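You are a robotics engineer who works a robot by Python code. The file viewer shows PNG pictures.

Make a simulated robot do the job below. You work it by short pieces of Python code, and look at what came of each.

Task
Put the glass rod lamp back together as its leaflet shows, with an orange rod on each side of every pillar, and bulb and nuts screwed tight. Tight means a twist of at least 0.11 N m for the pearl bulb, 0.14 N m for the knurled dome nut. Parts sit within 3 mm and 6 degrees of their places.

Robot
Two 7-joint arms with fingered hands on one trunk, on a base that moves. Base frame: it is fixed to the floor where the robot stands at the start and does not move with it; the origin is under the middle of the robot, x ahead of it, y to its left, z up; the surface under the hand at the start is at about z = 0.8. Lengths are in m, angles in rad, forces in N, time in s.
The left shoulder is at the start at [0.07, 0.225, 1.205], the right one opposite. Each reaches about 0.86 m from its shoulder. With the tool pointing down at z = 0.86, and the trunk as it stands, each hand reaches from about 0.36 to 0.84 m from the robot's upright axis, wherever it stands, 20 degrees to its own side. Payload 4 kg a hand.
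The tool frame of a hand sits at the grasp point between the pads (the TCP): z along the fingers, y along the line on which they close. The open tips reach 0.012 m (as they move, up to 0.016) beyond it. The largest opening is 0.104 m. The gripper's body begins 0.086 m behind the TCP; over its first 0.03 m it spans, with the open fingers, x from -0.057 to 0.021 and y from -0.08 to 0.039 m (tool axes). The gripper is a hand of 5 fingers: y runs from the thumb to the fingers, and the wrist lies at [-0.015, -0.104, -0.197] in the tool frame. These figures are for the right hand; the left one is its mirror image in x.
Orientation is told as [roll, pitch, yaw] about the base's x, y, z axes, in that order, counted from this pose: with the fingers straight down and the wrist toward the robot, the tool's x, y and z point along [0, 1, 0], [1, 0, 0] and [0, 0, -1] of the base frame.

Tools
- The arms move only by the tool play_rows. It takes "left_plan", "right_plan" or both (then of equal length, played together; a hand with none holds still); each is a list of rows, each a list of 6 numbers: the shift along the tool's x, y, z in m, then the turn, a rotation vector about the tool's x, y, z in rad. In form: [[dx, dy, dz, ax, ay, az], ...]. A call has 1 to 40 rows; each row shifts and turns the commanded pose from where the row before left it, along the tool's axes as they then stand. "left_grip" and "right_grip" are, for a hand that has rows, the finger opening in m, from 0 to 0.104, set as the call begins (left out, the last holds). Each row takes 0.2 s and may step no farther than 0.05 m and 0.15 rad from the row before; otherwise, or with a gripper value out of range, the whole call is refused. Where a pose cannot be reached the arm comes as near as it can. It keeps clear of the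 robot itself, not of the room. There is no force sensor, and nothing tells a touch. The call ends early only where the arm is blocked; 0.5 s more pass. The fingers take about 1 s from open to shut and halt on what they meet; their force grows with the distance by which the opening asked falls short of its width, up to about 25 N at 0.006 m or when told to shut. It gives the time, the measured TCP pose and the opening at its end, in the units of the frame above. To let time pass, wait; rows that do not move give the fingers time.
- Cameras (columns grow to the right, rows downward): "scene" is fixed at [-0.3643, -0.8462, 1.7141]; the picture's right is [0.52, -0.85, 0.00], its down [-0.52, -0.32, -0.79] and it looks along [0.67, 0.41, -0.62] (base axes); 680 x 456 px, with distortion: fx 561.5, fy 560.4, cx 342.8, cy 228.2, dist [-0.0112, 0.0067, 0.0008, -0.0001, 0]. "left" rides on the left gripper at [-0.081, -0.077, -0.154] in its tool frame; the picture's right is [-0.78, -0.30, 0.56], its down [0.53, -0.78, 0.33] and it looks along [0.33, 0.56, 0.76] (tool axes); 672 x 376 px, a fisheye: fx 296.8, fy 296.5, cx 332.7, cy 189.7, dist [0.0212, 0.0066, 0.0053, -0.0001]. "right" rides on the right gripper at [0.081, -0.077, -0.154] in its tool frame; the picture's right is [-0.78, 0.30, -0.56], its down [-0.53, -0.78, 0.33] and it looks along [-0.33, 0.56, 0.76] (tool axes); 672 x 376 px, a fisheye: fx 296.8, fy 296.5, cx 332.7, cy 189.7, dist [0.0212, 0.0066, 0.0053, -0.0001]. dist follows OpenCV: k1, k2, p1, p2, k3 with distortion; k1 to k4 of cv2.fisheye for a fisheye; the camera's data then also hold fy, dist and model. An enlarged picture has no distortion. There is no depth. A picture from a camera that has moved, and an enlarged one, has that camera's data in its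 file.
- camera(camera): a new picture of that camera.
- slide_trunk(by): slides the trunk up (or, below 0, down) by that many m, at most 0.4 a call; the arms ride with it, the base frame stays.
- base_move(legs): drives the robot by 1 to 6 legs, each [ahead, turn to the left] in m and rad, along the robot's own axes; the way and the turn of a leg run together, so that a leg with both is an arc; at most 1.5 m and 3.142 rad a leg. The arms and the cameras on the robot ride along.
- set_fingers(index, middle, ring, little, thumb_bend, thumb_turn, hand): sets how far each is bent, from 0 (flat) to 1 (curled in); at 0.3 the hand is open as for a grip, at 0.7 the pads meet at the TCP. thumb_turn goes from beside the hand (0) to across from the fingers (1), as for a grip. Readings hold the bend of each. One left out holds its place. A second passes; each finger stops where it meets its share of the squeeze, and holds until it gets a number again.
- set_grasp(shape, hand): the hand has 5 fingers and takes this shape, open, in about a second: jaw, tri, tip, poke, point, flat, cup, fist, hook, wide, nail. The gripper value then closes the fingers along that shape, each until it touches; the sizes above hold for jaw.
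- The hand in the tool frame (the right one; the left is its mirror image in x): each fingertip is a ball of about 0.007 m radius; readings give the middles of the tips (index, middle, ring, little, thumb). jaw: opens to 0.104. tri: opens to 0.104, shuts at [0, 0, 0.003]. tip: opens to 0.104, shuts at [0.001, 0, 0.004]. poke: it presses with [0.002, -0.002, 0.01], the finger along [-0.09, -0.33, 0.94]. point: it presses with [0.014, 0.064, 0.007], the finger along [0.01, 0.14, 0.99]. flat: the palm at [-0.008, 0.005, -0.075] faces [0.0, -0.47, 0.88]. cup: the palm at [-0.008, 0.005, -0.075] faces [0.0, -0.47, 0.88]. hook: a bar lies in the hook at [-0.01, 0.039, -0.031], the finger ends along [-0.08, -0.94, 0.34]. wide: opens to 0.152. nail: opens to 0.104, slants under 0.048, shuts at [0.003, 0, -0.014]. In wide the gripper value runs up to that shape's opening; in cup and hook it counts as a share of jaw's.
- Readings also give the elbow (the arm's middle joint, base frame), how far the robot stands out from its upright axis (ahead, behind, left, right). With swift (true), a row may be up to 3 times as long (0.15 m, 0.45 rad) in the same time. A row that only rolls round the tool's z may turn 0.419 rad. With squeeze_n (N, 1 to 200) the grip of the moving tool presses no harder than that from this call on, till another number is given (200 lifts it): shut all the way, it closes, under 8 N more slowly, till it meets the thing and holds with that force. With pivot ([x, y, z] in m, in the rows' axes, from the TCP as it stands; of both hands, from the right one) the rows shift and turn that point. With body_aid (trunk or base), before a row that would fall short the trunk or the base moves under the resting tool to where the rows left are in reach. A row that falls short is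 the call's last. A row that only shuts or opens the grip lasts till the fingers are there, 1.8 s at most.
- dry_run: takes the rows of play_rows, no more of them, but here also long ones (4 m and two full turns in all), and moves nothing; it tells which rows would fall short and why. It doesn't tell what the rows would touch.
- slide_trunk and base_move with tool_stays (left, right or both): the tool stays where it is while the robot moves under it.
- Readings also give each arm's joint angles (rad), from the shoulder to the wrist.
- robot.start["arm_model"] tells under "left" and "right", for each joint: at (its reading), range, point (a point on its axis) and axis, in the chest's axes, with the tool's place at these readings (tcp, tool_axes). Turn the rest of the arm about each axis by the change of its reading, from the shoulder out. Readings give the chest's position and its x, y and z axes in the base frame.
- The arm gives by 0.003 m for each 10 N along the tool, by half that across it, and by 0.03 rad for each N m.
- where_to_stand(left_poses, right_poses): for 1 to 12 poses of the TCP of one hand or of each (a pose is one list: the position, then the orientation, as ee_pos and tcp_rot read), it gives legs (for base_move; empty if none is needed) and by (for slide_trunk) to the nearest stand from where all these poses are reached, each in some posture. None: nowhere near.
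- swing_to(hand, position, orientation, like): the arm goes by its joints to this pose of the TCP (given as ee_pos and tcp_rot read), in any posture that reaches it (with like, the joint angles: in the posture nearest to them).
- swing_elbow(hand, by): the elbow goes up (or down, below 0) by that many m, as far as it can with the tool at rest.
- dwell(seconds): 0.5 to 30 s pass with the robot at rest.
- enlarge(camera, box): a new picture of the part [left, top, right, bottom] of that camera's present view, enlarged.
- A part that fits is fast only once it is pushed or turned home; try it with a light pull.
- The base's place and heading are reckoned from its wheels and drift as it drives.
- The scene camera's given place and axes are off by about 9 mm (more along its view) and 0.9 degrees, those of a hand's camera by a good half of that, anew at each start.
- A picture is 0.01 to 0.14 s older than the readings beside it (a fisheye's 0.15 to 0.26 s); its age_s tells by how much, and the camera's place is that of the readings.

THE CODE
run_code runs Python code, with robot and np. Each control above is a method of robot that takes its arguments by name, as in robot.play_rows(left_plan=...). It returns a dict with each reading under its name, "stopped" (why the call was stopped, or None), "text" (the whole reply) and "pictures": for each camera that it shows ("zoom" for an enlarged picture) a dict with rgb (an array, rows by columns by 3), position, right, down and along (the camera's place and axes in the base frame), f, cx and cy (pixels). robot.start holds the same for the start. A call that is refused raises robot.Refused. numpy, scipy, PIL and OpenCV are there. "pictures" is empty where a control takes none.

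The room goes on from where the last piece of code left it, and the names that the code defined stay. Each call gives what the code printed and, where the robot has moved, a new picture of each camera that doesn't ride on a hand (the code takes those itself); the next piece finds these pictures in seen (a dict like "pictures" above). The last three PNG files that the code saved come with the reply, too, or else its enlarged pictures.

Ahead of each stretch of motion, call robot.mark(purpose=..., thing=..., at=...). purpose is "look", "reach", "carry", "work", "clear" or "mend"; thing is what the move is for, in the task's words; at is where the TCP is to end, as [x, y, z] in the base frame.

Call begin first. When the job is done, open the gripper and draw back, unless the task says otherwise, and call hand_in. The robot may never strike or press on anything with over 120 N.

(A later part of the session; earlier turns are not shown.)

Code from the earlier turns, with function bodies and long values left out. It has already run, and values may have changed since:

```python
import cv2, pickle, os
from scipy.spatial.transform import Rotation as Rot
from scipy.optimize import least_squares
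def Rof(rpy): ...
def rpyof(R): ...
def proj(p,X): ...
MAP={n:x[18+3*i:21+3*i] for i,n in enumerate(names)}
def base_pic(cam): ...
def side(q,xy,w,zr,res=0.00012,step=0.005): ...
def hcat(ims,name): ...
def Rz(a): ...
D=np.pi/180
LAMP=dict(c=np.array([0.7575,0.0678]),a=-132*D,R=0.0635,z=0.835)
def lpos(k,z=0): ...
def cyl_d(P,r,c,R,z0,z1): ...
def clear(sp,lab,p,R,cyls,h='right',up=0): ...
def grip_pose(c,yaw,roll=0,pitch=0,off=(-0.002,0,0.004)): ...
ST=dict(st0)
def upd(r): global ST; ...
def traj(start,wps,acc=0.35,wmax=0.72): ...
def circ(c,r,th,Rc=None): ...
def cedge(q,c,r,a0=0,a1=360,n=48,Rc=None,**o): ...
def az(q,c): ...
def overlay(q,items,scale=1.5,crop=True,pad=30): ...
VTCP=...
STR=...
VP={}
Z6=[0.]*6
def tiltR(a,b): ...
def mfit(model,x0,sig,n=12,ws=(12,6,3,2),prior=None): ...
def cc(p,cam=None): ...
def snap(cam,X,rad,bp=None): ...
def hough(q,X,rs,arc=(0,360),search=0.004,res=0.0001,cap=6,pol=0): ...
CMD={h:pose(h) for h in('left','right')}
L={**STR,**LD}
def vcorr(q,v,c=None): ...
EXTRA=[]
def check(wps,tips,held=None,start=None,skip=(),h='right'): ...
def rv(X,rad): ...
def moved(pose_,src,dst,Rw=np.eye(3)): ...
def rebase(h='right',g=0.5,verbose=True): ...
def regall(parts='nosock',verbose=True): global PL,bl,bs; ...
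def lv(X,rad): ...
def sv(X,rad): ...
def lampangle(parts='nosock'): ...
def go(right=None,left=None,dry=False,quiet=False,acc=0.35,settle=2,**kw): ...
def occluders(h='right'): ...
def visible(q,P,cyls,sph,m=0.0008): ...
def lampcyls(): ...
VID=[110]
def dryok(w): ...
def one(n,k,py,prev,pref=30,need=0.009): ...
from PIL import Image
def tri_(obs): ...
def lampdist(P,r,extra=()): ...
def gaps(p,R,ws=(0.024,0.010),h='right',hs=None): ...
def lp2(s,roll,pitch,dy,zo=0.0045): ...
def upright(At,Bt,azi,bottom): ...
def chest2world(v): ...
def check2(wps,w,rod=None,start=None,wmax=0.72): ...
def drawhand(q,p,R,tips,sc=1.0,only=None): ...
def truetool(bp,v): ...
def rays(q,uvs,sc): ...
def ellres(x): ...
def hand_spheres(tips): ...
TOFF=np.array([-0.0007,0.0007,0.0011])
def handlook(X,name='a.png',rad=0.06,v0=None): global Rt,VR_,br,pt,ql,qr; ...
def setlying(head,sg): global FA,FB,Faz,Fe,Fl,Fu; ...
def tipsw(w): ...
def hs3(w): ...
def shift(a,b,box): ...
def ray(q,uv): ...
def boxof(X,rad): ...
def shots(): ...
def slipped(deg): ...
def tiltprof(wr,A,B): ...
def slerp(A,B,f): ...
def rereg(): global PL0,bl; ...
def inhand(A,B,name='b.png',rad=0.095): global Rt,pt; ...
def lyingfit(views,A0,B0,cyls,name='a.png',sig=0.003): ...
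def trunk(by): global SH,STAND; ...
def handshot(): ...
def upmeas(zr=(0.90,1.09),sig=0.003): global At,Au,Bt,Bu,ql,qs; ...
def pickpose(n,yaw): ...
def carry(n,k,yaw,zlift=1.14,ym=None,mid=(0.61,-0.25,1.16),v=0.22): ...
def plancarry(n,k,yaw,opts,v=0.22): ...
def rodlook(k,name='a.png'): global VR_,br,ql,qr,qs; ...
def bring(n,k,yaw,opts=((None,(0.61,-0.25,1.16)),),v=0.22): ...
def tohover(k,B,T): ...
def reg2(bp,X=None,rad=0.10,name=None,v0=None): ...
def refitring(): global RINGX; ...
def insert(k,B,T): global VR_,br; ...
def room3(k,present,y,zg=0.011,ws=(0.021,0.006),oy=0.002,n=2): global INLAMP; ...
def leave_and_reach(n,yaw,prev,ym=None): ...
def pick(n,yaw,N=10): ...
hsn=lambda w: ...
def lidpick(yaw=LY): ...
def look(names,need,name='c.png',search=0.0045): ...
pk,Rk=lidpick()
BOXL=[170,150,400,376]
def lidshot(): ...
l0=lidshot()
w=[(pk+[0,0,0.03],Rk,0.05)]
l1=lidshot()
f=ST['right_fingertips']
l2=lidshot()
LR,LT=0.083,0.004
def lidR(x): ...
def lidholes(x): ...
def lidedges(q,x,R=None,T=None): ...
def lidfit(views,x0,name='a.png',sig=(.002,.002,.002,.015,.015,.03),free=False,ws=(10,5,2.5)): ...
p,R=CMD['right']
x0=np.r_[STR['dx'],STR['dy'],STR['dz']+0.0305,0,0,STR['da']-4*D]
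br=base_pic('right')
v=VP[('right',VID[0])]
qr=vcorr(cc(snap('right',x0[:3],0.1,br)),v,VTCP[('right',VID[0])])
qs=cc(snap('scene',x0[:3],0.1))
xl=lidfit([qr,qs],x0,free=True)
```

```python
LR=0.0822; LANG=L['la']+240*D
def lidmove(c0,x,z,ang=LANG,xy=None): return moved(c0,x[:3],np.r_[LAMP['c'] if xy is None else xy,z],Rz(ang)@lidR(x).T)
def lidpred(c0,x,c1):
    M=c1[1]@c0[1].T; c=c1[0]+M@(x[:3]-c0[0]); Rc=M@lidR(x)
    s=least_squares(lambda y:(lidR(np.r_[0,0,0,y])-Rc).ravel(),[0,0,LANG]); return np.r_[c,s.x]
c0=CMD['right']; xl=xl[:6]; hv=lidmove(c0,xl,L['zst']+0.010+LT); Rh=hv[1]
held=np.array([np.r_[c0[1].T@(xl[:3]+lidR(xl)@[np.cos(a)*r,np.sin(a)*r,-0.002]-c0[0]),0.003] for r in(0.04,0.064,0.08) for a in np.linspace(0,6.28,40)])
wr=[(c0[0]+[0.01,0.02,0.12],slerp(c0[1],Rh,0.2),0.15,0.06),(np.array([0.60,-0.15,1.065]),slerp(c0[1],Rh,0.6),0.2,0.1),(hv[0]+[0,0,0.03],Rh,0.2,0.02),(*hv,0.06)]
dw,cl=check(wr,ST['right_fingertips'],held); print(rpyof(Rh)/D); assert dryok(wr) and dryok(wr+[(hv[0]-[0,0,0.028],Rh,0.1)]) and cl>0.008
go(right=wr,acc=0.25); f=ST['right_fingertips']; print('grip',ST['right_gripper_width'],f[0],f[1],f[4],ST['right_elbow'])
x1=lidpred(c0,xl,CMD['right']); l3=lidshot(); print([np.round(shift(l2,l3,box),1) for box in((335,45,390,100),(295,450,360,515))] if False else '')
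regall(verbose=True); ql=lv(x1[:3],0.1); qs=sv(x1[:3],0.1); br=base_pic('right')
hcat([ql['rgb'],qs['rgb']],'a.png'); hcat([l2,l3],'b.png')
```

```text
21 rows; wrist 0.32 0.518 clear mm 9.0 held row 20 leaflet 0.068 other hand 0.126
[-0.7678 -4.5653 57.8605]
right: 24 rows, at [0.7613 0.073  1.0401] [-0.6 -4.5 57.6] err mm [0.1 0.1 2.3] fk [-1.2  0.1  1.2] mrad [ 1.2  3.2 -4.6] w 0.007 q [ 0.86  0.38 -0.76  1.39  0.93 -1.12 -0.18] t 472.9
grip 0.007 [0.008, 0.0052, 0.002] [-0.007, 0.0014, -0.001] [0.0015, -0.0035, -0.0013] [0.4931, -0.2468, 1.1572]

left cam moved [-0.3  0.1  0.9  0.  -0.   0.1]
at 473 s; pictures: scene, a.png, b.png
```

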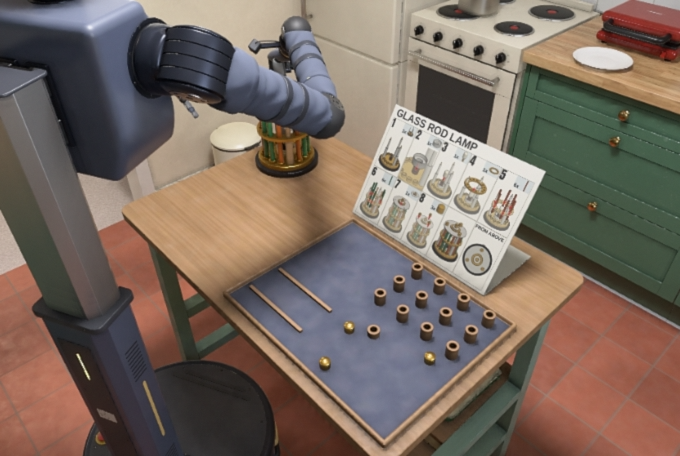

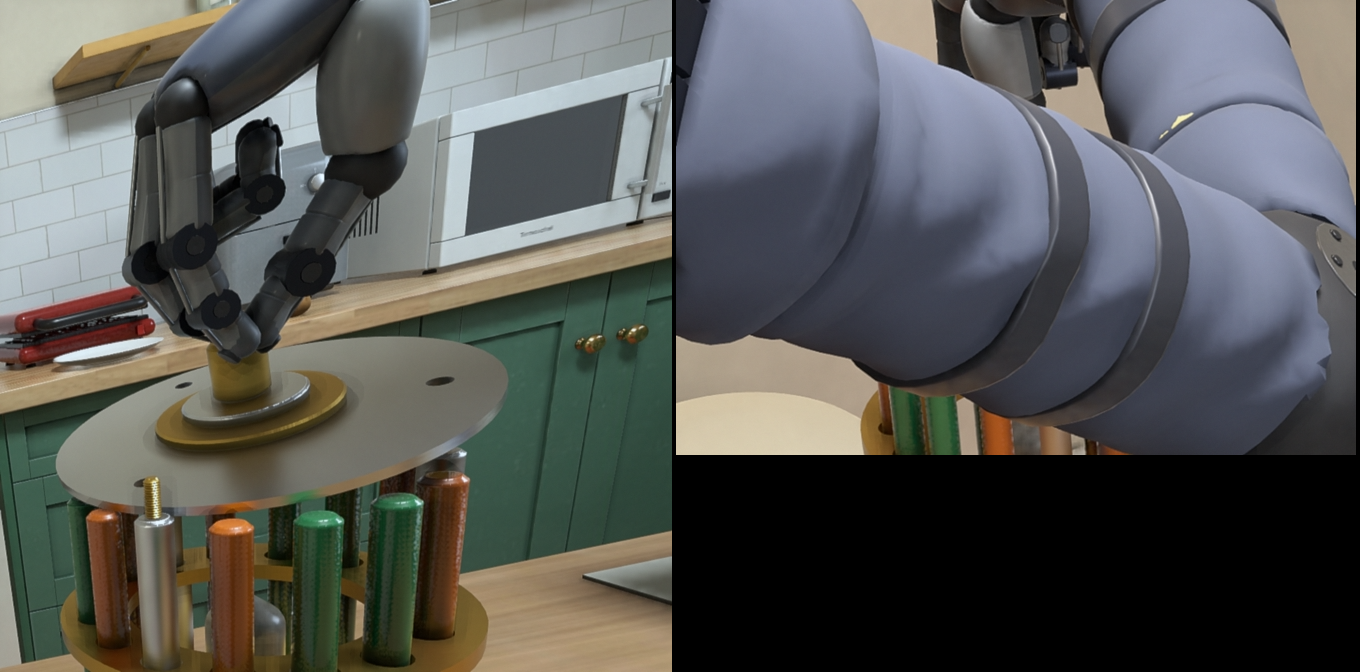

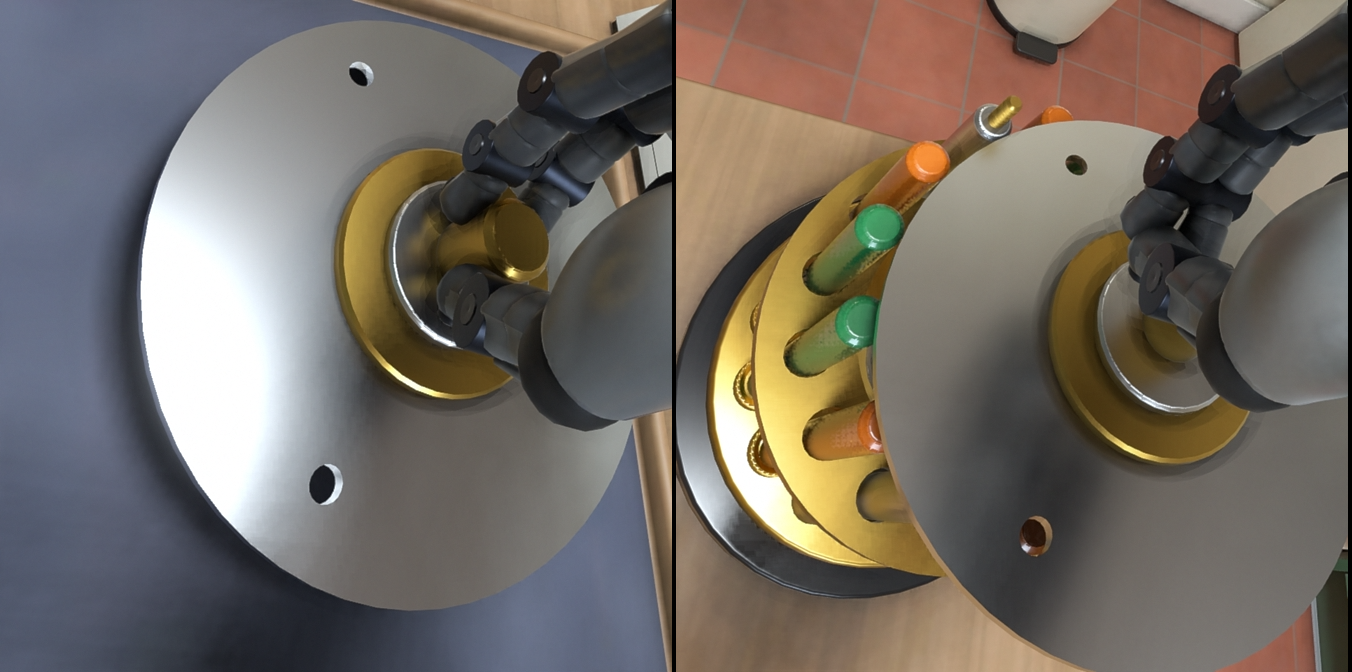

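```python
VR_,w=reg2(br,v0=np.zeros(6),rad=0.13); qr=rv(np.r_[LAMP['c'],0.99]+[0,-0.02,0],0.11); ql=lv(np.r_[LAMP['c'],0.99]+[0,-0.02,0],0.11)
Image.fromarray(cv2.resize(ql['rgb'],None,fx=1.4,fy=1.4,interpolation=cv2.INTER_CUBIC)).save('a.png'); Image.fromarray(cv2.resize(qr['rgb'],None,fx=1.4,fy=1.4,interpolation=cv2.INTER_CUBIC)).save('b.png'); print(ql['rgb'].shape,qr['rgb'].shape)
```

```text
scores [0.2  0.19 0.19 0.18 0.18] [ 0.0017  0.0017 -0.0085  0.0001  0.0002 -0.0005]
(672, 672, 3) (672, 672, 3)
at 473 s; pictures: a.png, b.png
```

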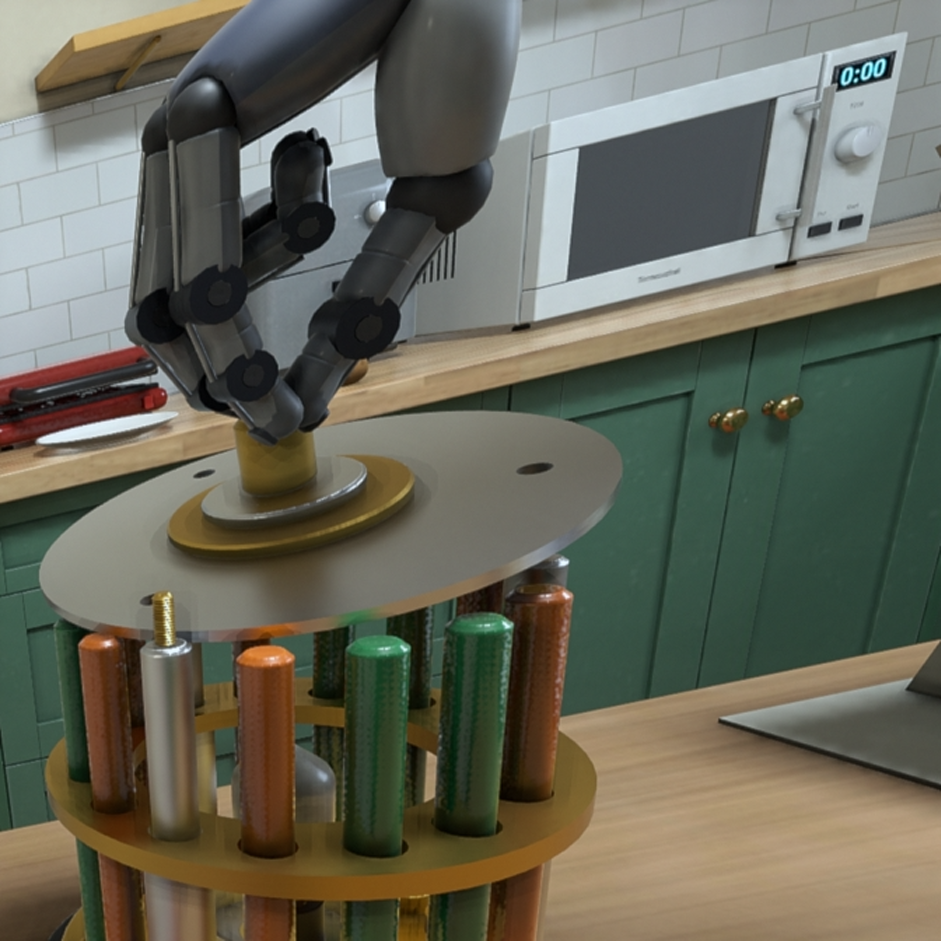

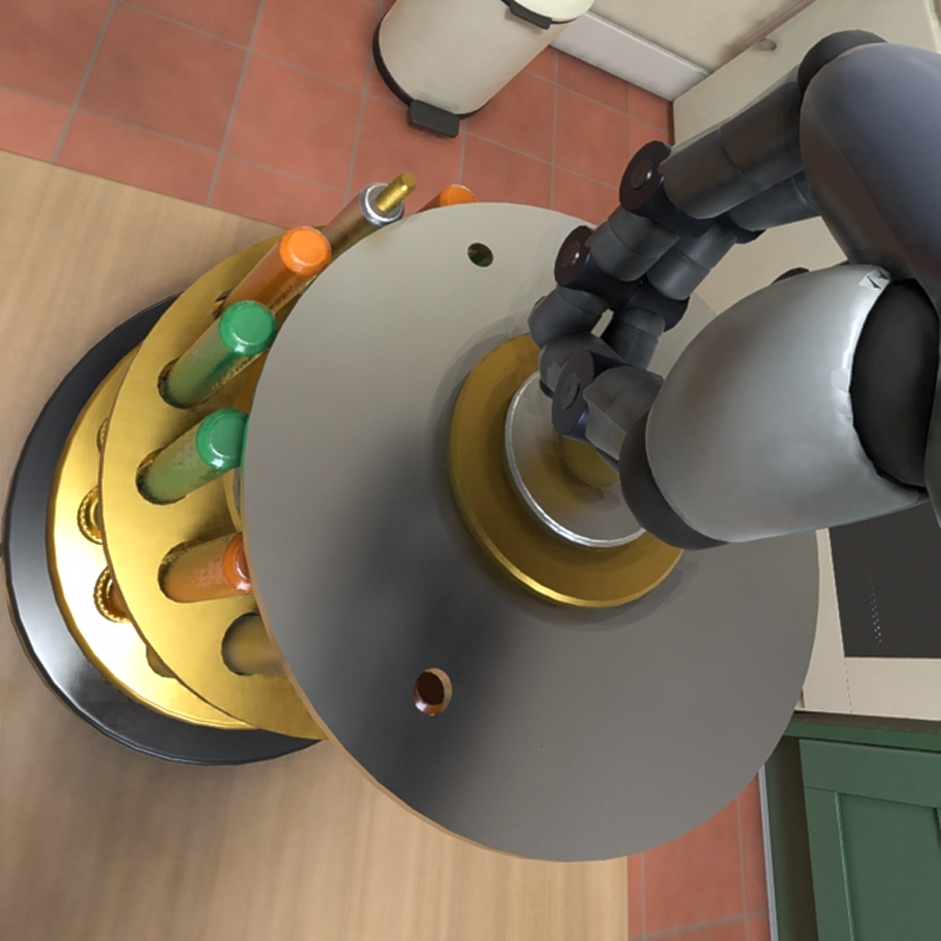

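```python
_lc=lampcyls; LIDOCC=[]
def lampcyls(): return _lc()+LIDOCC
LIDOCC[:]=[(np.r_[LAMP['c']+[0.003,-0.022],0],0.086,0.984,1.008)]
VR_,w=reg2(br,v0=np.zeros(6),X=np.r_[LAMP['c'],0.92],rad=0.11); qr=rv(np.r_[LAMP['c'],0.99]+[0,-0.02,0],0.11)
H0,r=tri_([(ql,np.array([150,600])/1.4),(qr,np.array([481,255])/1.4)]); print(H0,r)
H1,r=tri_([(ql,np.array([535,468])/1.4),(qr,np.array([433,691])/1.4)]); print(H1,r,np.linalg.norm(H1-H0))
def f(x):
    h=lidholes(x); return np.r_[(proj(ql,h)-np.array([[150,600],[535,468],[204,473]])/1.4).ravel(),(proj(qr,h[:2])-np.array([[481,255],[433,691]])/1.4).ravel()]
s=least_squares(f,np.r_[0.768,0.05,1.0,0,0,LANG],x_scale=[1e-3]*3+[.02]*3); print(s.x,np.round(s.fun,1))
xl=lidfit([qr,ql],s.x); print('centre off',np.round((xl[:2]-LAMP['c'])*1000,1),'z',xl[2],'tilt',xl[3:5]/D,'angle',(xl[5]-LANG)/D,'normal',lidR(xl)[:,2])
pt,Rt=truetool(br,VR_); pt=pt+Rt@TOFF; print('true-cmd',np.round((pt-CMD['right'][0])*1000,1))
for i in(0,1,4): print(i,np.round(lidR(xl).T@(pt+Rt@np.array(ST['right_fingertips'][i])-xl[:3])*1000,1))
n=lidR(xl)[:,2]
for k in range(15):
    X=lpos(k,L['zst'] if k%5==0 else 0.9805); d=lidR(xl).T@(X-xl[:3]); print(k,round(np.hypot(*d[:2])*1000,1),round((-LT-d[2])*1000,1),end=' | ')
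```

```text
scores [0.28 0.27 0.27 0.26 0.1 ] [-0.      0.0023 -0.     -0.0001  0.     -0.    ]
[0.7707 0.1175 0.9876] [ 1.2966  0.9465  1.1049 -0.9917]
[0.7299 0.0151 1.0059] [ 1.3964  0.7156  0.9655 -0.6748] 0.11176906453038009
[ 0.78    0.0551  1.0011 -0.201  -0.0662  1.7276] [ 2.2  0.4  1.   0.9  0.2 -0.   1.  -0.5  1.  -1.3]
scores [0.48 0.47 0.45 0.45 0.44] [0.0002 0.0003 0.0003 0.0003 0.0004 0.0001]
centre off [ 15.5 -17.2] z 1.0014604443826847 tilt [-11.2837  -3.4823] angle -8.003880240071254 normal [-0.0603  0.1955  0.9788]
true-cmd [-0.5  1.9  0. ]
0 [23.8 17.6 40.9]
1 [10.6  9.  40.8]
4 [12.5 18.6 41.3]
0 66.2 1.2 | 1 54.2 22.8 | 2 43.3 25.1 | 3 36.8 25.1 | 4 38.1 22.8 | 5 46.9 1.3 | 6 57.1 13.6 | 7 67.8 8.2 | 8 76.9 3.4 | 9 83.9 0.2 | 10 84.6 -18.5 | 11 89.8 0.2 | 12 88.2 3.4 | 13 83.6 8.1 | 14 75.9 13.6 |
at 473 s; pictures: a.png
```

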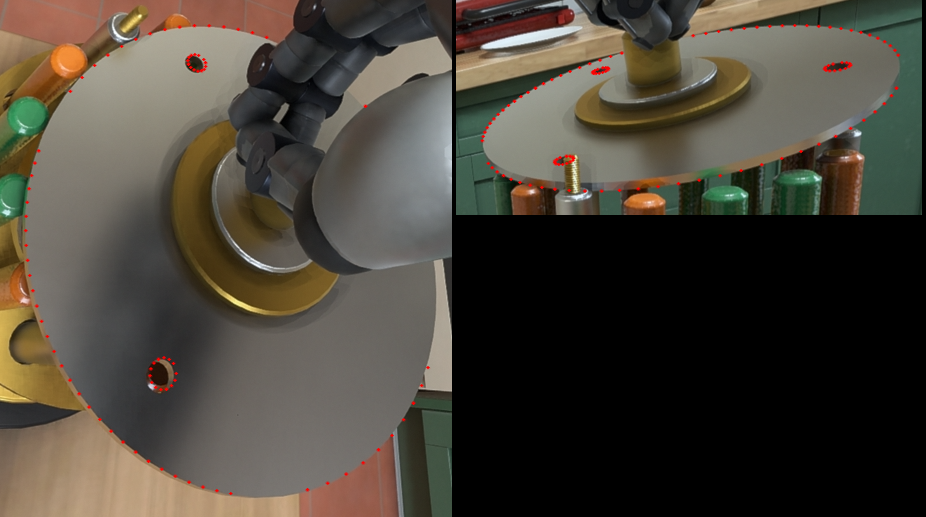

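```python
def knobpose(x,yaw,h=0.023,off=(0.0003,0,0.0035)):
    n=lidR(x)[:,2]; M=Rot.align_vectors([n],[[0,0,1.]])[0].as_matrix(); R=M@Rz(yaw*D)@Rof([0,-2*D,0]); return x[:3]+n*h-R@np.array(off),R
p,R=CMD['right']; CMD['right']=(p+0.7*(pt-p),R); p,R=CMD['right']
pk,Rk=knobpose(xl,50); n=lidR(xl)[:,2]; print(pk,rpyof(Rk)/D)
wr=[(p+[0,0,0.010],R,0.04,0.004),(pk+n*0.027,Rk,0.04)]; assert dryok(wr) and dryok(wr+[(pk,Rk,0.05)])
for pp_,RR_ in traj(CMD['right'],wr,0.2):
    sp,lab=hs3(0.034); P=(sp[:,:3]@RR_.T+pp_-xl[:3])@lidR(xl); print(round(cyl_d(P,sp[:,3],[0,0],0.011,0,0.036).min()*1000,1),end=' ')
robot.mark(purpose='mend',thing='lid',at=[float(a) for a in pk])
go(right=wr,acc=0.2,right_grip=0.034)
def lidlook(x0,name='a.png',occ=True,**kw):
    global br,VR_,pt,Rt,ql,qr,qs
    LIDOCC[:]=[(x0[:3],0.086,x0[2]-0.018,x0[2]+0.008)]
    regall(verbose=False); br=base_pic('right'); VR_,w=reg2(br,v0=np.r_[VR_[:3],0,0,0],X=np.r_[LAMP['c'],0.92],rad=0.11)
    ql,qs,qr=lv(x0[:3],0.1),sv(x0[:3],0.1),rv(x0[:3],0.1); x=lidfit([qr,ql,qs],x0,name,**kw)
    print('lid centre off',np.round((x[:2]-LAMP['c'])*1000,1),'top z',round(x[2],4),'tilt',np.round(x[3:5]/D,2),'angle',round((x[5]-LANG)/D,2),'holes off',[np.round((h-lpos(k))[:2]*1000,1).tolist() for h,k in zip(lidholes(x),(10,0,5))])
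    pt,Rt=truetool(br,VR_); pt=pt+Rt@TOFF; print('true-cmd',np.round((pt-CMD['right'][0])*1000,1)); return x
xl=lidlook(xl); print('knob axis in tool',np.round(Rt.T@(xl[:3]+lidR(xl)[:,2]*0.036-pt)*1000,1),ST['right_fingertips'])
```

```text
[0.7788 0.0603 1.0275] [-9.9293  4.4033 49.7909]
11.5 11.6 10.4 9.8 10.1 10.4 right: 8 rows, at [0.7765 0.0657 1.0534] [-9.9  4.4 49.7] err mm [-0.7  0.1 -0.5] fk [ 0.2 -0.6 -0.3] mrad [ 0.8 -0.3 -1. ] w 0.032 q [ 0.98  0.31 -0.86  1.35  0.7  -1.3   0.  ] t 474.9
scores [0.26 0.23 0.23 0.22 0.21] [ 0.0015  0.0024  0.     -0.0003 -0.0002 -0.    ]
scores [0.58 0.58 0.56 0.55 0.55] [ 0.001  -0.0009 -0.0001 -0.0002 -0.0002 -0.0001]
lid centre off [ 16.5 -18.2] top z 1.0013 tilt [-11.44  -3.62] angle -8.05 holes off [[25.7, -17.5], [10.2, -11.1], [13.6, -26.0]]
true-cmd [ 2.5  0.4 -2. ]
knob axis in tool [ 0.4 -2.6 15.7] [[0.0084, 0.0237, 0.0035], [-0.0081, 0.0242, 0.0042], [-0.0255, -0.0066, -0.055], [-0.0366, -0.0086, -0.0606], [-0.0003, -0.0254, 0.0031]]
at 475 s; pictures: scene, a.png
```

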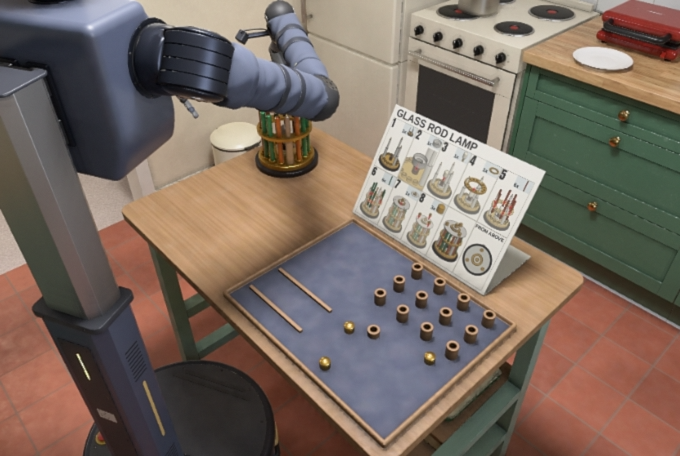

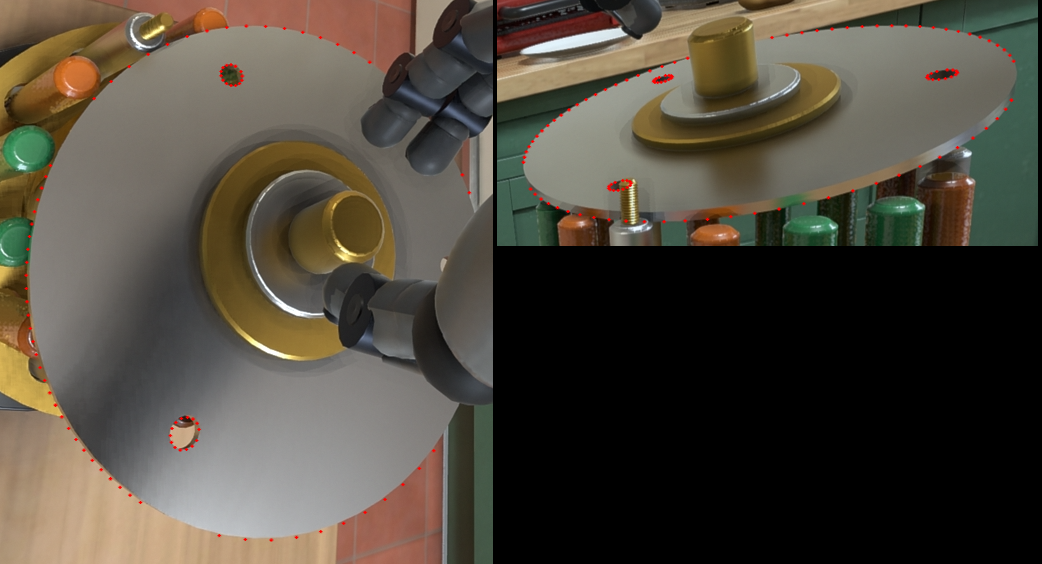

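```python
xr=lidfit([qr],xl,None,sig=(.002,.002,.002,.006,.006,.01)); kt=Rt.T@(xr[:3]+lidR(xr)[:,2]*0.023-pt); print('grip point in tool',np.round(kt*1000,1),np.round((xr-xl)[:3]*1000,1),np.round((xr-xl)[3:]/D,2))
p,R=CMD['right']; tgt=p+R@(kt-np.array([0.0003,0.0005,0.0035])); print(np.round((tgt-p)*1000,1))
w=[(p+(tgt-p)*[1,1,0.3]*1+[0,0,0]-(np.r_[(tgt-p)[:2],0]*0.25),R,0.03,0.004),(tgt,R,0.035)]; assert dryok(w); go(right=w,acc=0.2,settle=1,quiet=True)
h0=lidshot()
upd(robot.play_rows(right_plan=[Z6,Z6,Z6],right_grip=0.0145,squeeze_n=16)); f=ST['right_fingertips']; print('grip',ST['right_gripper_width'],f[0],f[1],f[4])
l0=lidshot(); hcat([h0,l0],'b.png')
```

```text
scores [0.61 0.6  0.6  0.6  0.59] [ 0.0005  0.0001 -0.0009  0.0001  0.0001  0.0001]
grip point in tool [ 0.1 -2.6 29.6] [ 0.5  0.1 -0.9] [0.11 0.05 0.12]
[  0.3  -6.9 -25.4]
grip 0.0193 [0.0096, 0.0152, 0.0023] [-0.0099, 0.0153, 0.0036] [0.001, -0.014, 0.0022]
at 478 s; pictures: scene, b.png
```

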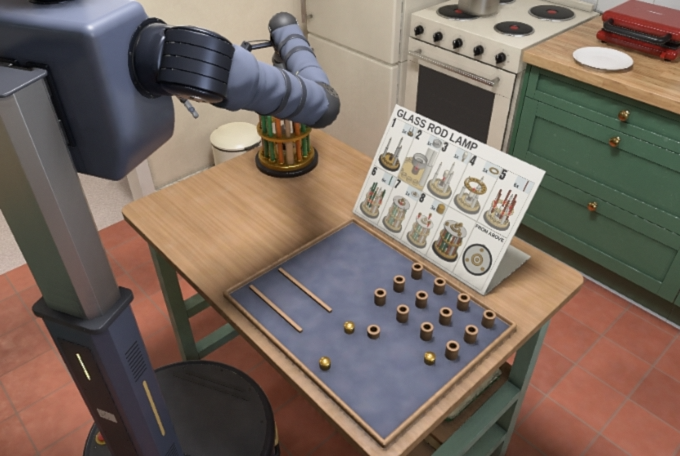

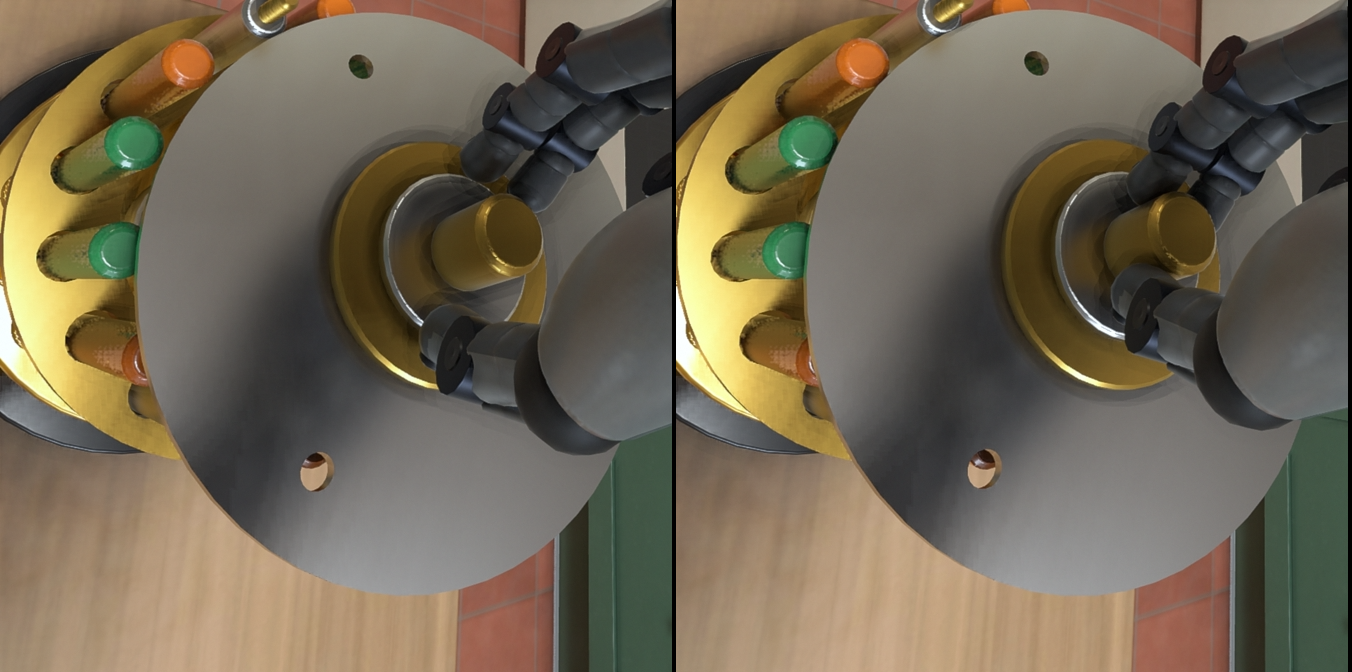

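```python
xl=lidlook(xl,None); p,R=CMD['right']; CMD['right']=(p+0.7*(pt-p),R); c0=CMD['right']
zt=L['zst']+0.006+LT; away=(xl[:2]-lpos(10)[:2]); away/=np.linalg.norm(away)
w0=(c0[0]+np.r_[away*0.0007,0.003],c0[1]); w1=lidmove(c0,xl,zt+0.001,xl[5],xl[:2]+away*0.002); w2=lidmove(c0,xl,zt)
wr=[(*w0,0.02,0.002),(*w1,0.04,0.004),(*w2,0.04)]; assert dryok(wr) and dryok(wr+[(w2[0]-[0,0,0.024],w2[1],0.05)])
go(right=wr,acc=0.15); f=ST['right_fingertips']; print('grip',ST['right_gripper_width'],f[0],f[1],f[4])
l1=lidshot(); hcat([l0,l1],'b.png'); x1=lidlook(lidpred(c0,xl,CMD['right']))
```

```text
scores [0.23 0.2  0.19 0.18 0.16] [ 0.0016  0.002  -0.0002 -0.0001 -0.0003 -0.    ]
scores [0.39 0.38 0.38 0.37 0.37] [ 0.0003  0.0014 -0.0001  0.0002  0.0005 -0.0012]
lid centre off [ 16.8 -16.8] top z 1.0012 tilt [-11.3   -3.21] angle -9.06 holes off [[27.0, -15.9], [9.8, -8.8], [13.5, -25.7]]
true-cmd [ 2.7  0.  -1.6]
right: 11 rows, at [0.7629 0.0695 1.0353] [-0.3 -2.  59.1] err mm [-1.6 -0.8  0.6] fk [-0.4 -1.2  1.5] mrad [-4.1 -0.6  0.4] w 0.0177 q [ 0.89  0.36 -0.77  1.34  0.95 -1.16 -0.23] t 480.7
grip 0.0177 [0.008, 0.0155, 0.0031] [-0.0099, 0.0153, 0.0036] [0.0004, -0.0136, 0.0023]
scores [0.17 0.17 0.08 0.07 0.07] [-0.0007  0.0022 -0.     -0.0002 -0.     -0.0001]
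scores [0.53 0.53 0.52 0.51 0.49] [-0.0017  0.0001  0.0006 -0.0003  0.     -0.0014]
lid centre off [-1.7  0.1] top z 1.009 tilt [-0.26  0.04] angle -1.16 holes off [[-0.5, 0.4], [-2.7, 1.0], [-2.0, -1.2]]
true-cmd [-1.5  1.  -0.6]
at 481 s; pictures: scene, b.png, a.png
```

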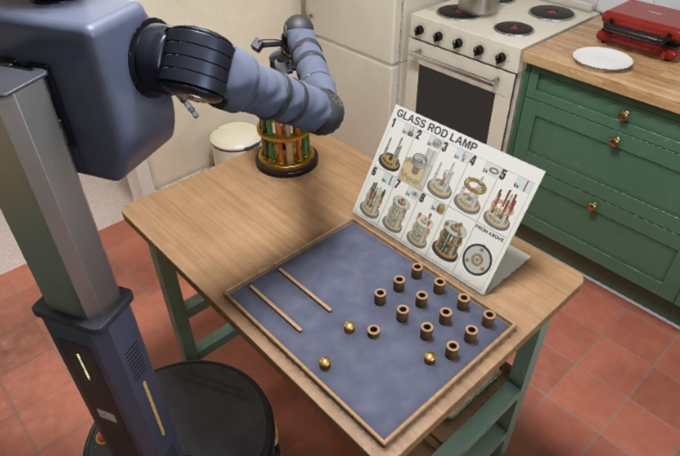

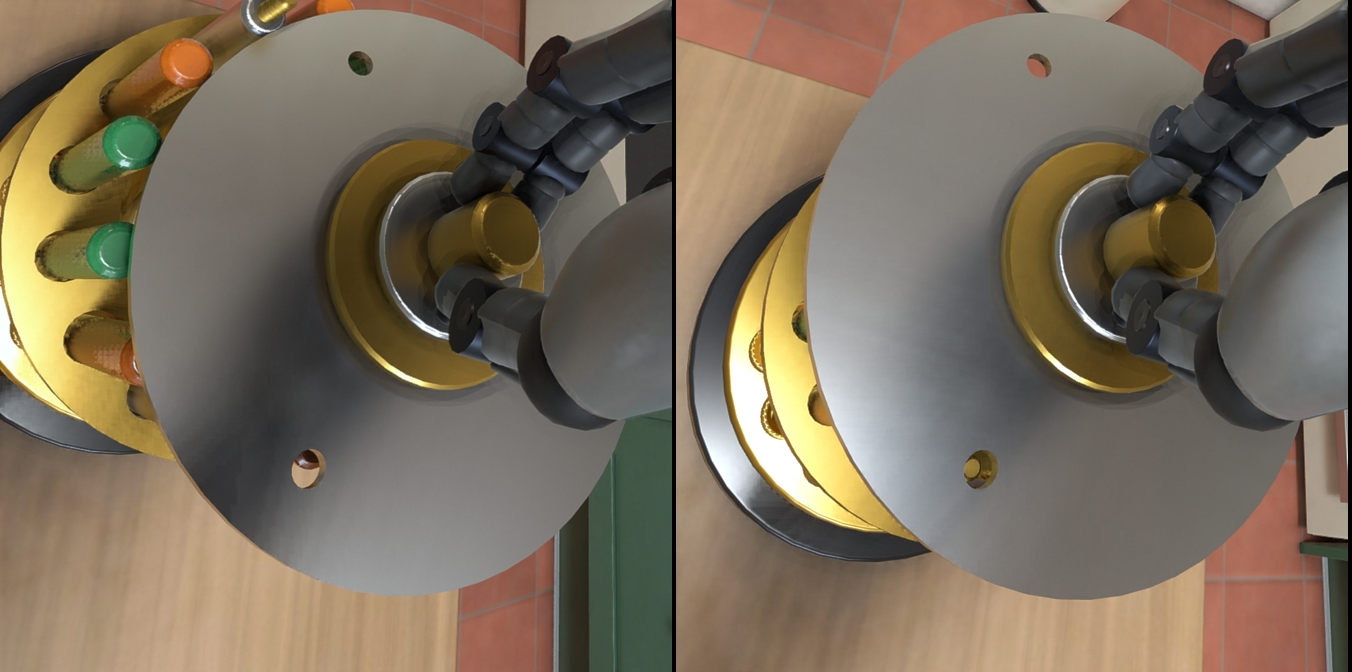

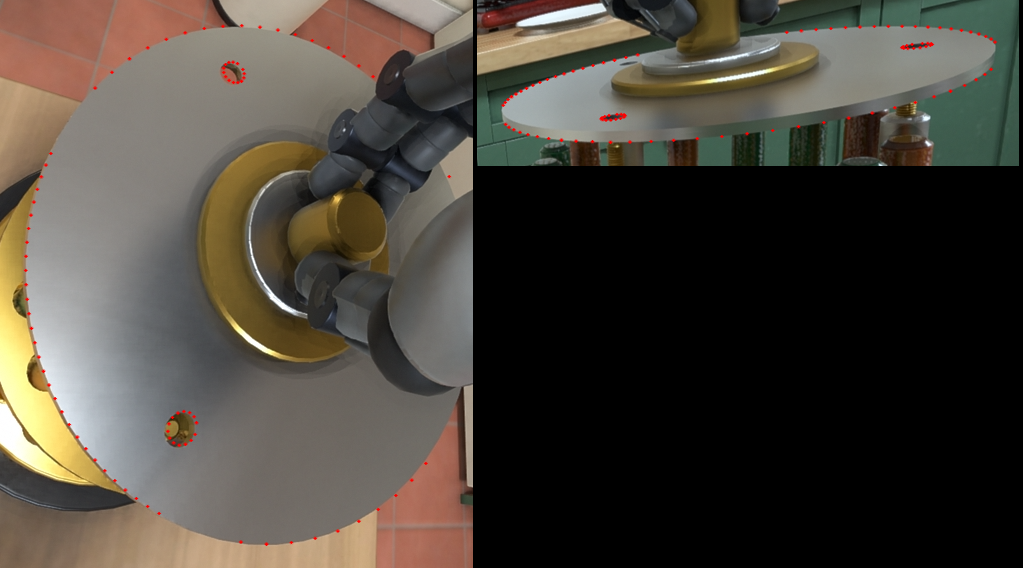

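```python
H=lidholes(x1); qh=rv(H[1],0.018)
hc,r,s=hough(qh,H[1],rs=[0.0038,0.004,0.0042],search=0.002,cap=10); st,r2,s2=hough(qh,lpos(0,L['zst']),rs=[0.0018,0.002,0.0022],search=0.004,cap=10)
print('hole',np.round((hc-lpos(0))[:2]*1000,1),r,s,'stud',np.round((st-lpos(0))[:2]*1000,1),r2,s2,'hole-stud',np.round((hc-st)[:2]*1000,1))
im=np.clip((qh['rgb']/255.)**0.6*255,0,255).astype('uint8')
for c,rr,col in((hc,r,(255,0,0)),(st,r2,(0,255,255))):
    for u in proj(qh,circ(c,rr,np.linspace(0,6.28,24))): cv2.circle(im,(int(u[0]),int(u[1])),1,col,-1)
hcat([im]+[side(lv(lpos(k,1.0),0.03),lpos(k),0.012,(0.975,1.02),0.00007) for k in(10,0)],'a.png'); print(az(ql,lpos(10)),az(ql,lpos(0)))
```

```text
hole [-3.4  0.7] 0.0042 0.6068861 stud [-1.6  0.3] 0.002 0.59160715 hole-stud [-1.8  0.4]
140.33828284999677 123.58167634935617
at 481 s; pictures: a.png
```

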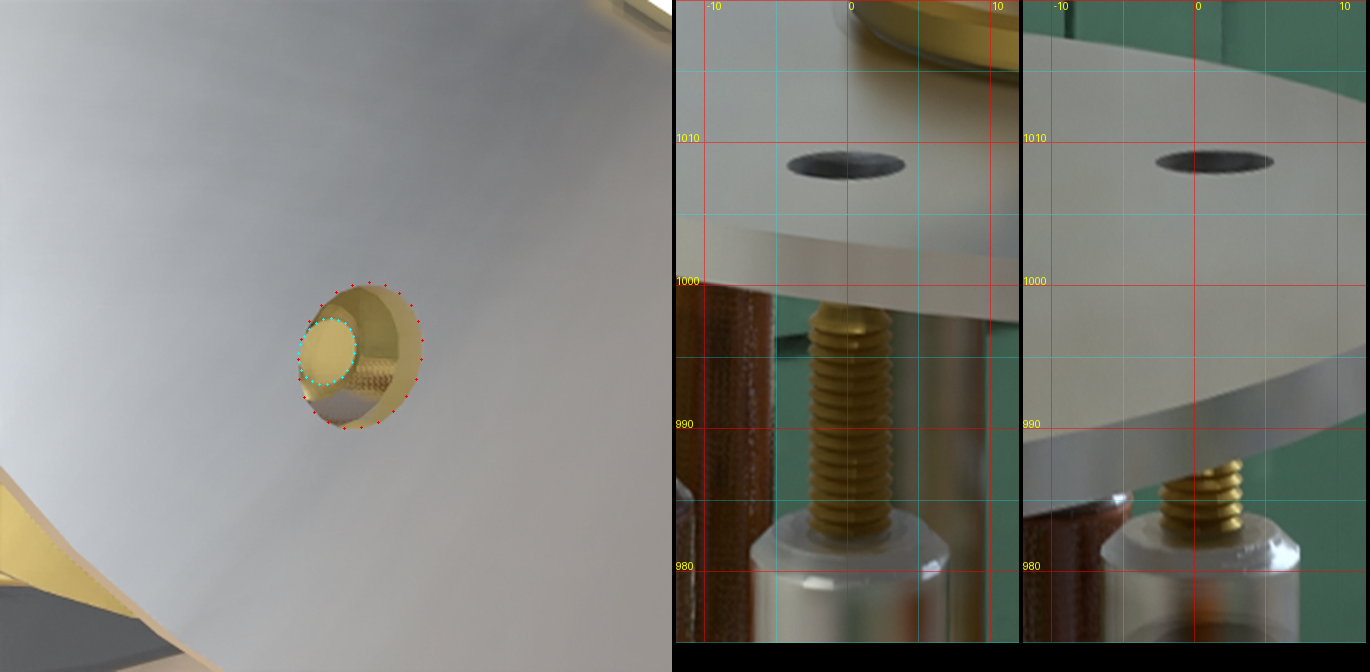

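```python
x1c=x1.copy(); x1c[:2]=LAMP['c']+[-0.001,-0.00035]; x1c[5]=LANG-1.25*D; x1c[2]=1.0086; c0=CMD['right']
wa=lidmove(c0,x1c,L['zst']+0.002+LT); wb=lidmove(c0,x1c,L['zst']-0.0055+LT)
go(right=[(*wa,0.012,0.001),(*wb,0.012)],acc=0.1); f=ST['right_fingertips']; print('grip',ST['right_gripper_width'],f[0],f[1],f[4])
l2=lidshot(); regall(verbose=False); ql=lv(np.r_[LAMP['c'],1.0],0.1); hcat([l2,ql['rgb']],'b.png')
```

```text
right: 7 rows, at [0.7653 0.0696 1.0227] [-0.3 -2.1 60.1] err mm [-0.2 -0.9 -0.3] fk [-0.9 -1.7  0.1] mrad [-6.9 -1.1 -3.4] w 0.0177 q [ 0.87  0.36 -0.77  1.31  0.96 -1.14 -0.27] t 482.3
grip 0.0177 [0.008, 0.0155, 0.0031] [-0.0093, 0.0138, 0.0046] [0.0004, -0.0136, 0.0023]
at 482 s; pictures: scene, b.png
```

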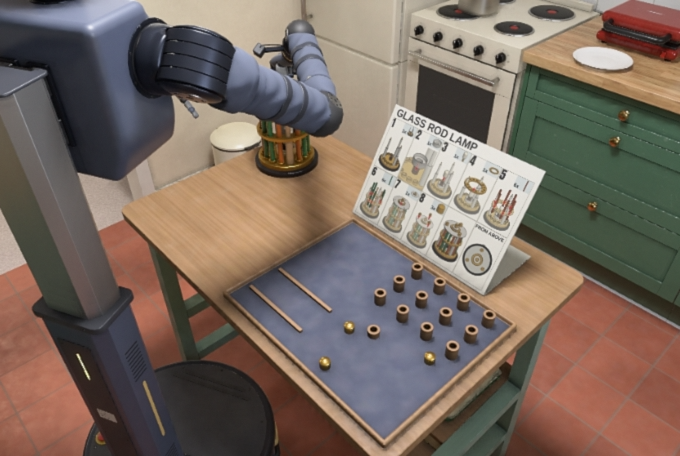

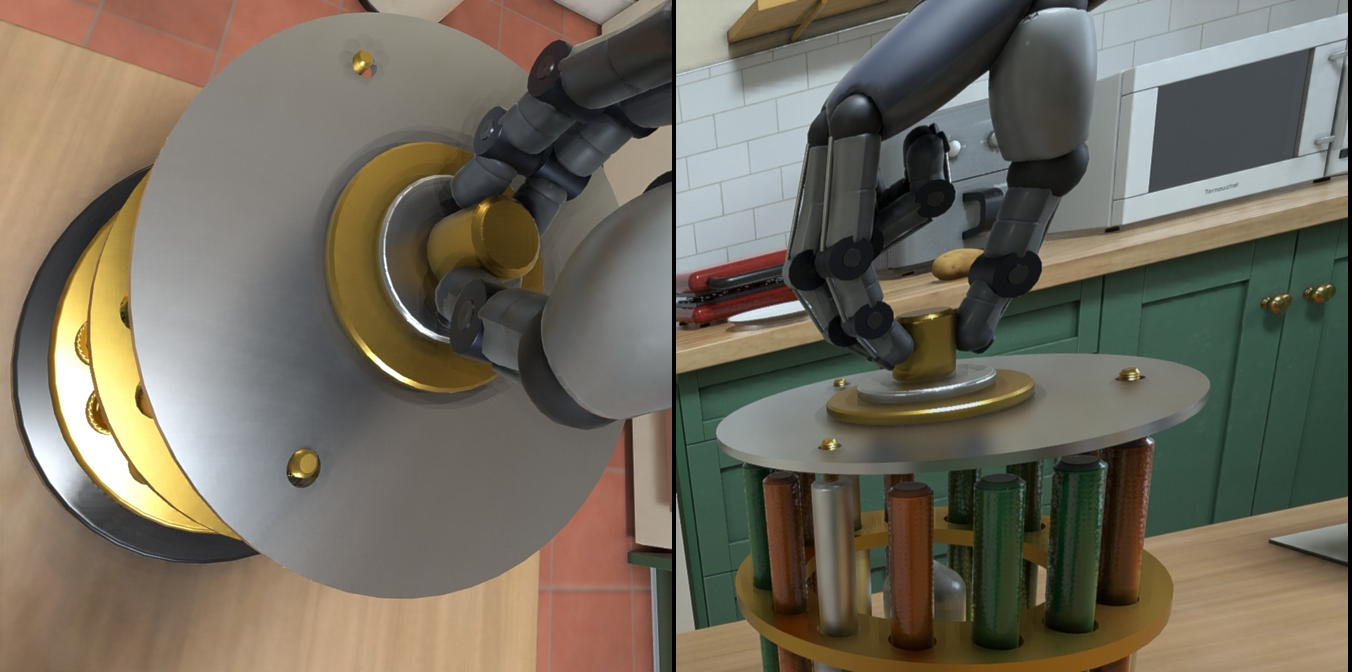

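```python
wc=lidmove(c0,x1c,L['ztop']+0.0003+LT); go(right=[(*wc,0.02)],acc=0.1); f=ST['right_fingertips']; print('grip',ST['right_gripper_width'],f[0],f[1],f[4])
regall(verbose=False); ql=lv(np.r_[LAMP['c'],0.99],0.1)
hcat([ql['rgb']]+[side(lv(lpos(k,0.99),0.03),lpos(k),0.012,(0.968,1.012),0.00007) for k in(10,0)],'b.png')
```

```text
right: 5 rows, at [0.764  0.0696 1.0141] [-0.4 -2.1 60.2] err mm [-1.5 -0.9  2.4] fk [-0.7 -1.3  2.7] mrad [-7.4 -2.  -2.4] w 0.0174 q [ 0.86  0.35 -0.77  1.3   0.96 -1.12 -0.28] t 483.4
grip 0.0174 [0.008, 0.0155, 0.0031] [-0.0089, 0.0138, 0.0037] [0.0004, -0.0136, 0.0023]
at 483 s; pictures: scene, b.png
```

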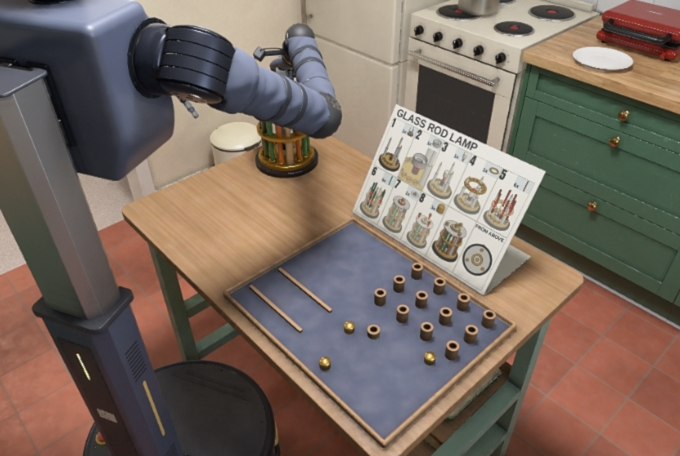

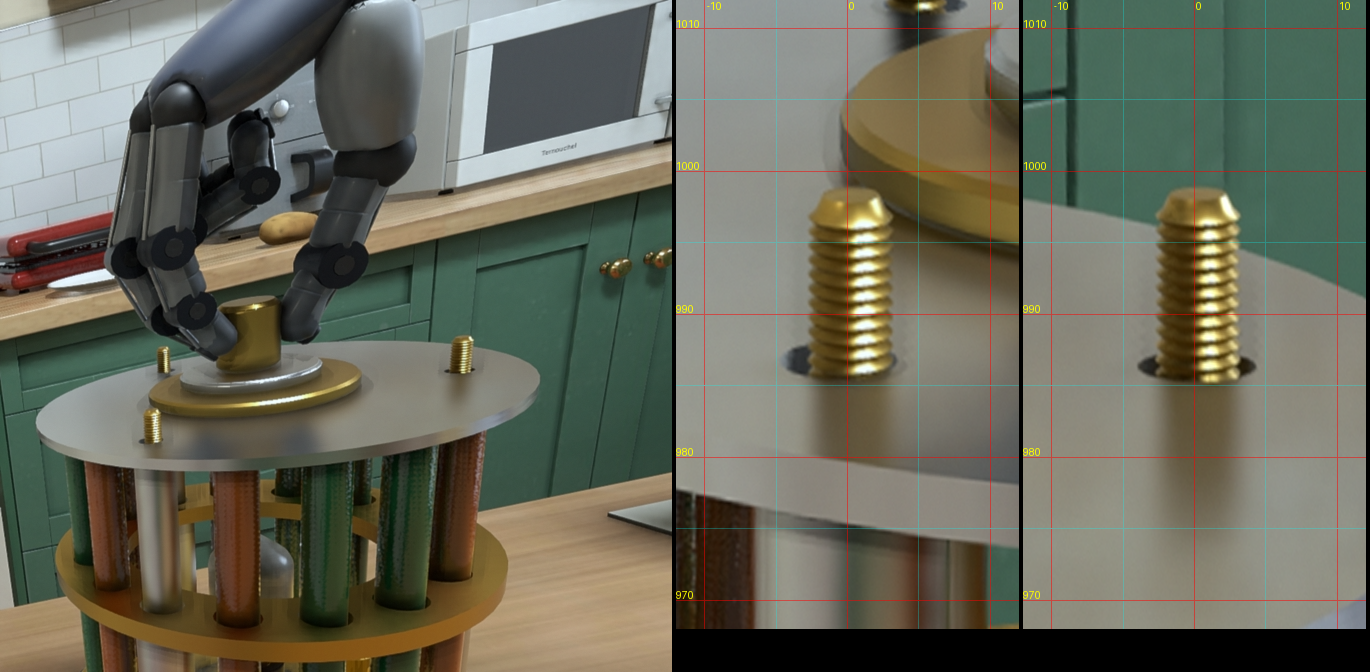

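```python
NH=0.020; NG=0.0118; OFFN=np.array([0.0003,0.0005,0.0035]); NP=-2*D
HOLD=[(np.r_[MAP[n][:2],0],0.0145,0.80,0.838) for n in MAP if n.startswith('rod') or n=='bulb']
def lidcyls(): c=np.r_[LAMP['c'],0]; return [(c,0.0825,0.98,0.9865),(c,0.036,0.98,0.9925),(c,0.024,0.98,0.9975),(c,0.011,0.98,1.0225)]
NUTS=['nut1','nut2','nut3']; ONLAMP=[]
def setextra(skip=None): EXTRA[:]=HOLD+lidcyls()+[(np.r_[MAP[n][:2],0],0.011,0.8,0.828) for n in NUTS if n!=skip]+[(lpos(k),0.011,0.98,1.007) for k in ONLAMP if k!=skip]
def nutpick(n,yaw): return grip_pose(np.r_[MAP[n][:2],STR['znut']-NH+NG],yaw*D,0,NP,off=OFFN)
for n in NUTS:
    setextra(n); sp,lab=hs3(0.034); print(n,' '.join(f'{y}:{clear(sp,lab,*nutpick(n,y),EXTRA)[0]*1000:.0f}' for y in range(0,101,10)))
def to_nut(n,yaw,prev,ym=55,w=0.034,opened=False):
    p,R=CMD['right']; pk,Rk=nutpick(n,yaw); setextra(n)
    wr=[(p+[0,0,0.02],R,0.08,0),(np.r_[p[:2],1.062],R,0.18,0.02),(np.array([0.55,-0.20,1.04]),Rof([0,NP,ym*D]),0.23,0.18),(pk+[0,0,0.085],Rk,0.23,0.04),(pk+[0,0,0.026],Rk,0.1)]
    dw,cl=check(wr[1:],tipsw(w),start=wr[0][:2]); assert dryok(wr) and dryok(wr+[(pk,Rk,0.1)]) and cl>0.002
    robot.mark(purpose='clear',thing=prev,at=[float(p[0]),float(p[1]),1.062])
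    if not opened: upd(robot.play_rows(right_plan=[Z6],right_grip=w))
    robot.mark(purpose='reach',thing='knurled dome nut',at=[float(a) for a in pk])
    go(right=wr,**({'right_grip':w} if opened else {})); print(ST['right_elbow'])
rebase(g=0.5); NY=50; to_nut('nut1',NY,'lid')
b=base_pic('right'); Image.fromarray(b['rgb']).save('b.png')
LIDOCC[:]=[]; regall(verbose=True); x0=np.r_[LAMP['c'],0.9865,0,0,LANG]; LIDX=lidfit([lv(x0[:3],0.1),sv(x0[:3],0.1)],x0,'a.png',sig=(.001,.001,.001,.005,.005,.015)); print(np.round((LIDX[:2]-LAMP['c'])*1000,1),LIDX[2],LIDX[3:5]/D,(LIDX[5]-LANG)/D,lampangle())
```

```text
nut1 0:13 10:15 20:19 30:22 40:23 50:18 60:12 70:6 80:0 90:-4 100:-6
nut2 0:43 10:41 20:41 30:42 40:46 50:51 60:52 70:51 80:51 90:54 100:58
nut3 0:-4 10:3 20:5 30:1 40:-2 50:-2 60:1 70:5 80:11 90:10 100:4
rebase [-1.1 -1.1  2.6] [-5.9 -3.  -3.7]
22 rows; wrist 0.301 0.528 clear mm 10.5 f0 row 0 leaflet 0.169 other hand 0.176
right: 25 rows, at [ 0.2916 -0.44    0.8484] [ 0.3 -2.1 50. ] err mm [-1.4  0.4 -1. ] fk [-0.9  1.3 -0.7] mrad [ 4.8  2.5 -0.5] w 0.0335 q [ 0.1   1.61 -1.88  1.66  1.05  0.82 -0.22] t 490.1
[0.2928, -0.5178, 1.3444]
left cam moved [-0.  -0.2  0.7  1.   0.   0. ]
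scores [0.78 0.78 0.78 0.77 0.77] [ 0.0001 -0.0007  0.0002 -0.0001 -0.0002 -0.0011]
[ 0.1 -0.7] 0.9866673062466779 [-0.1012 -0.1697] -0.9166231624855179 (array([-0.02,  0.04,  0.03]), np.float64(0.35))
at 490 s; pictures: scene, b.png, a.png
```

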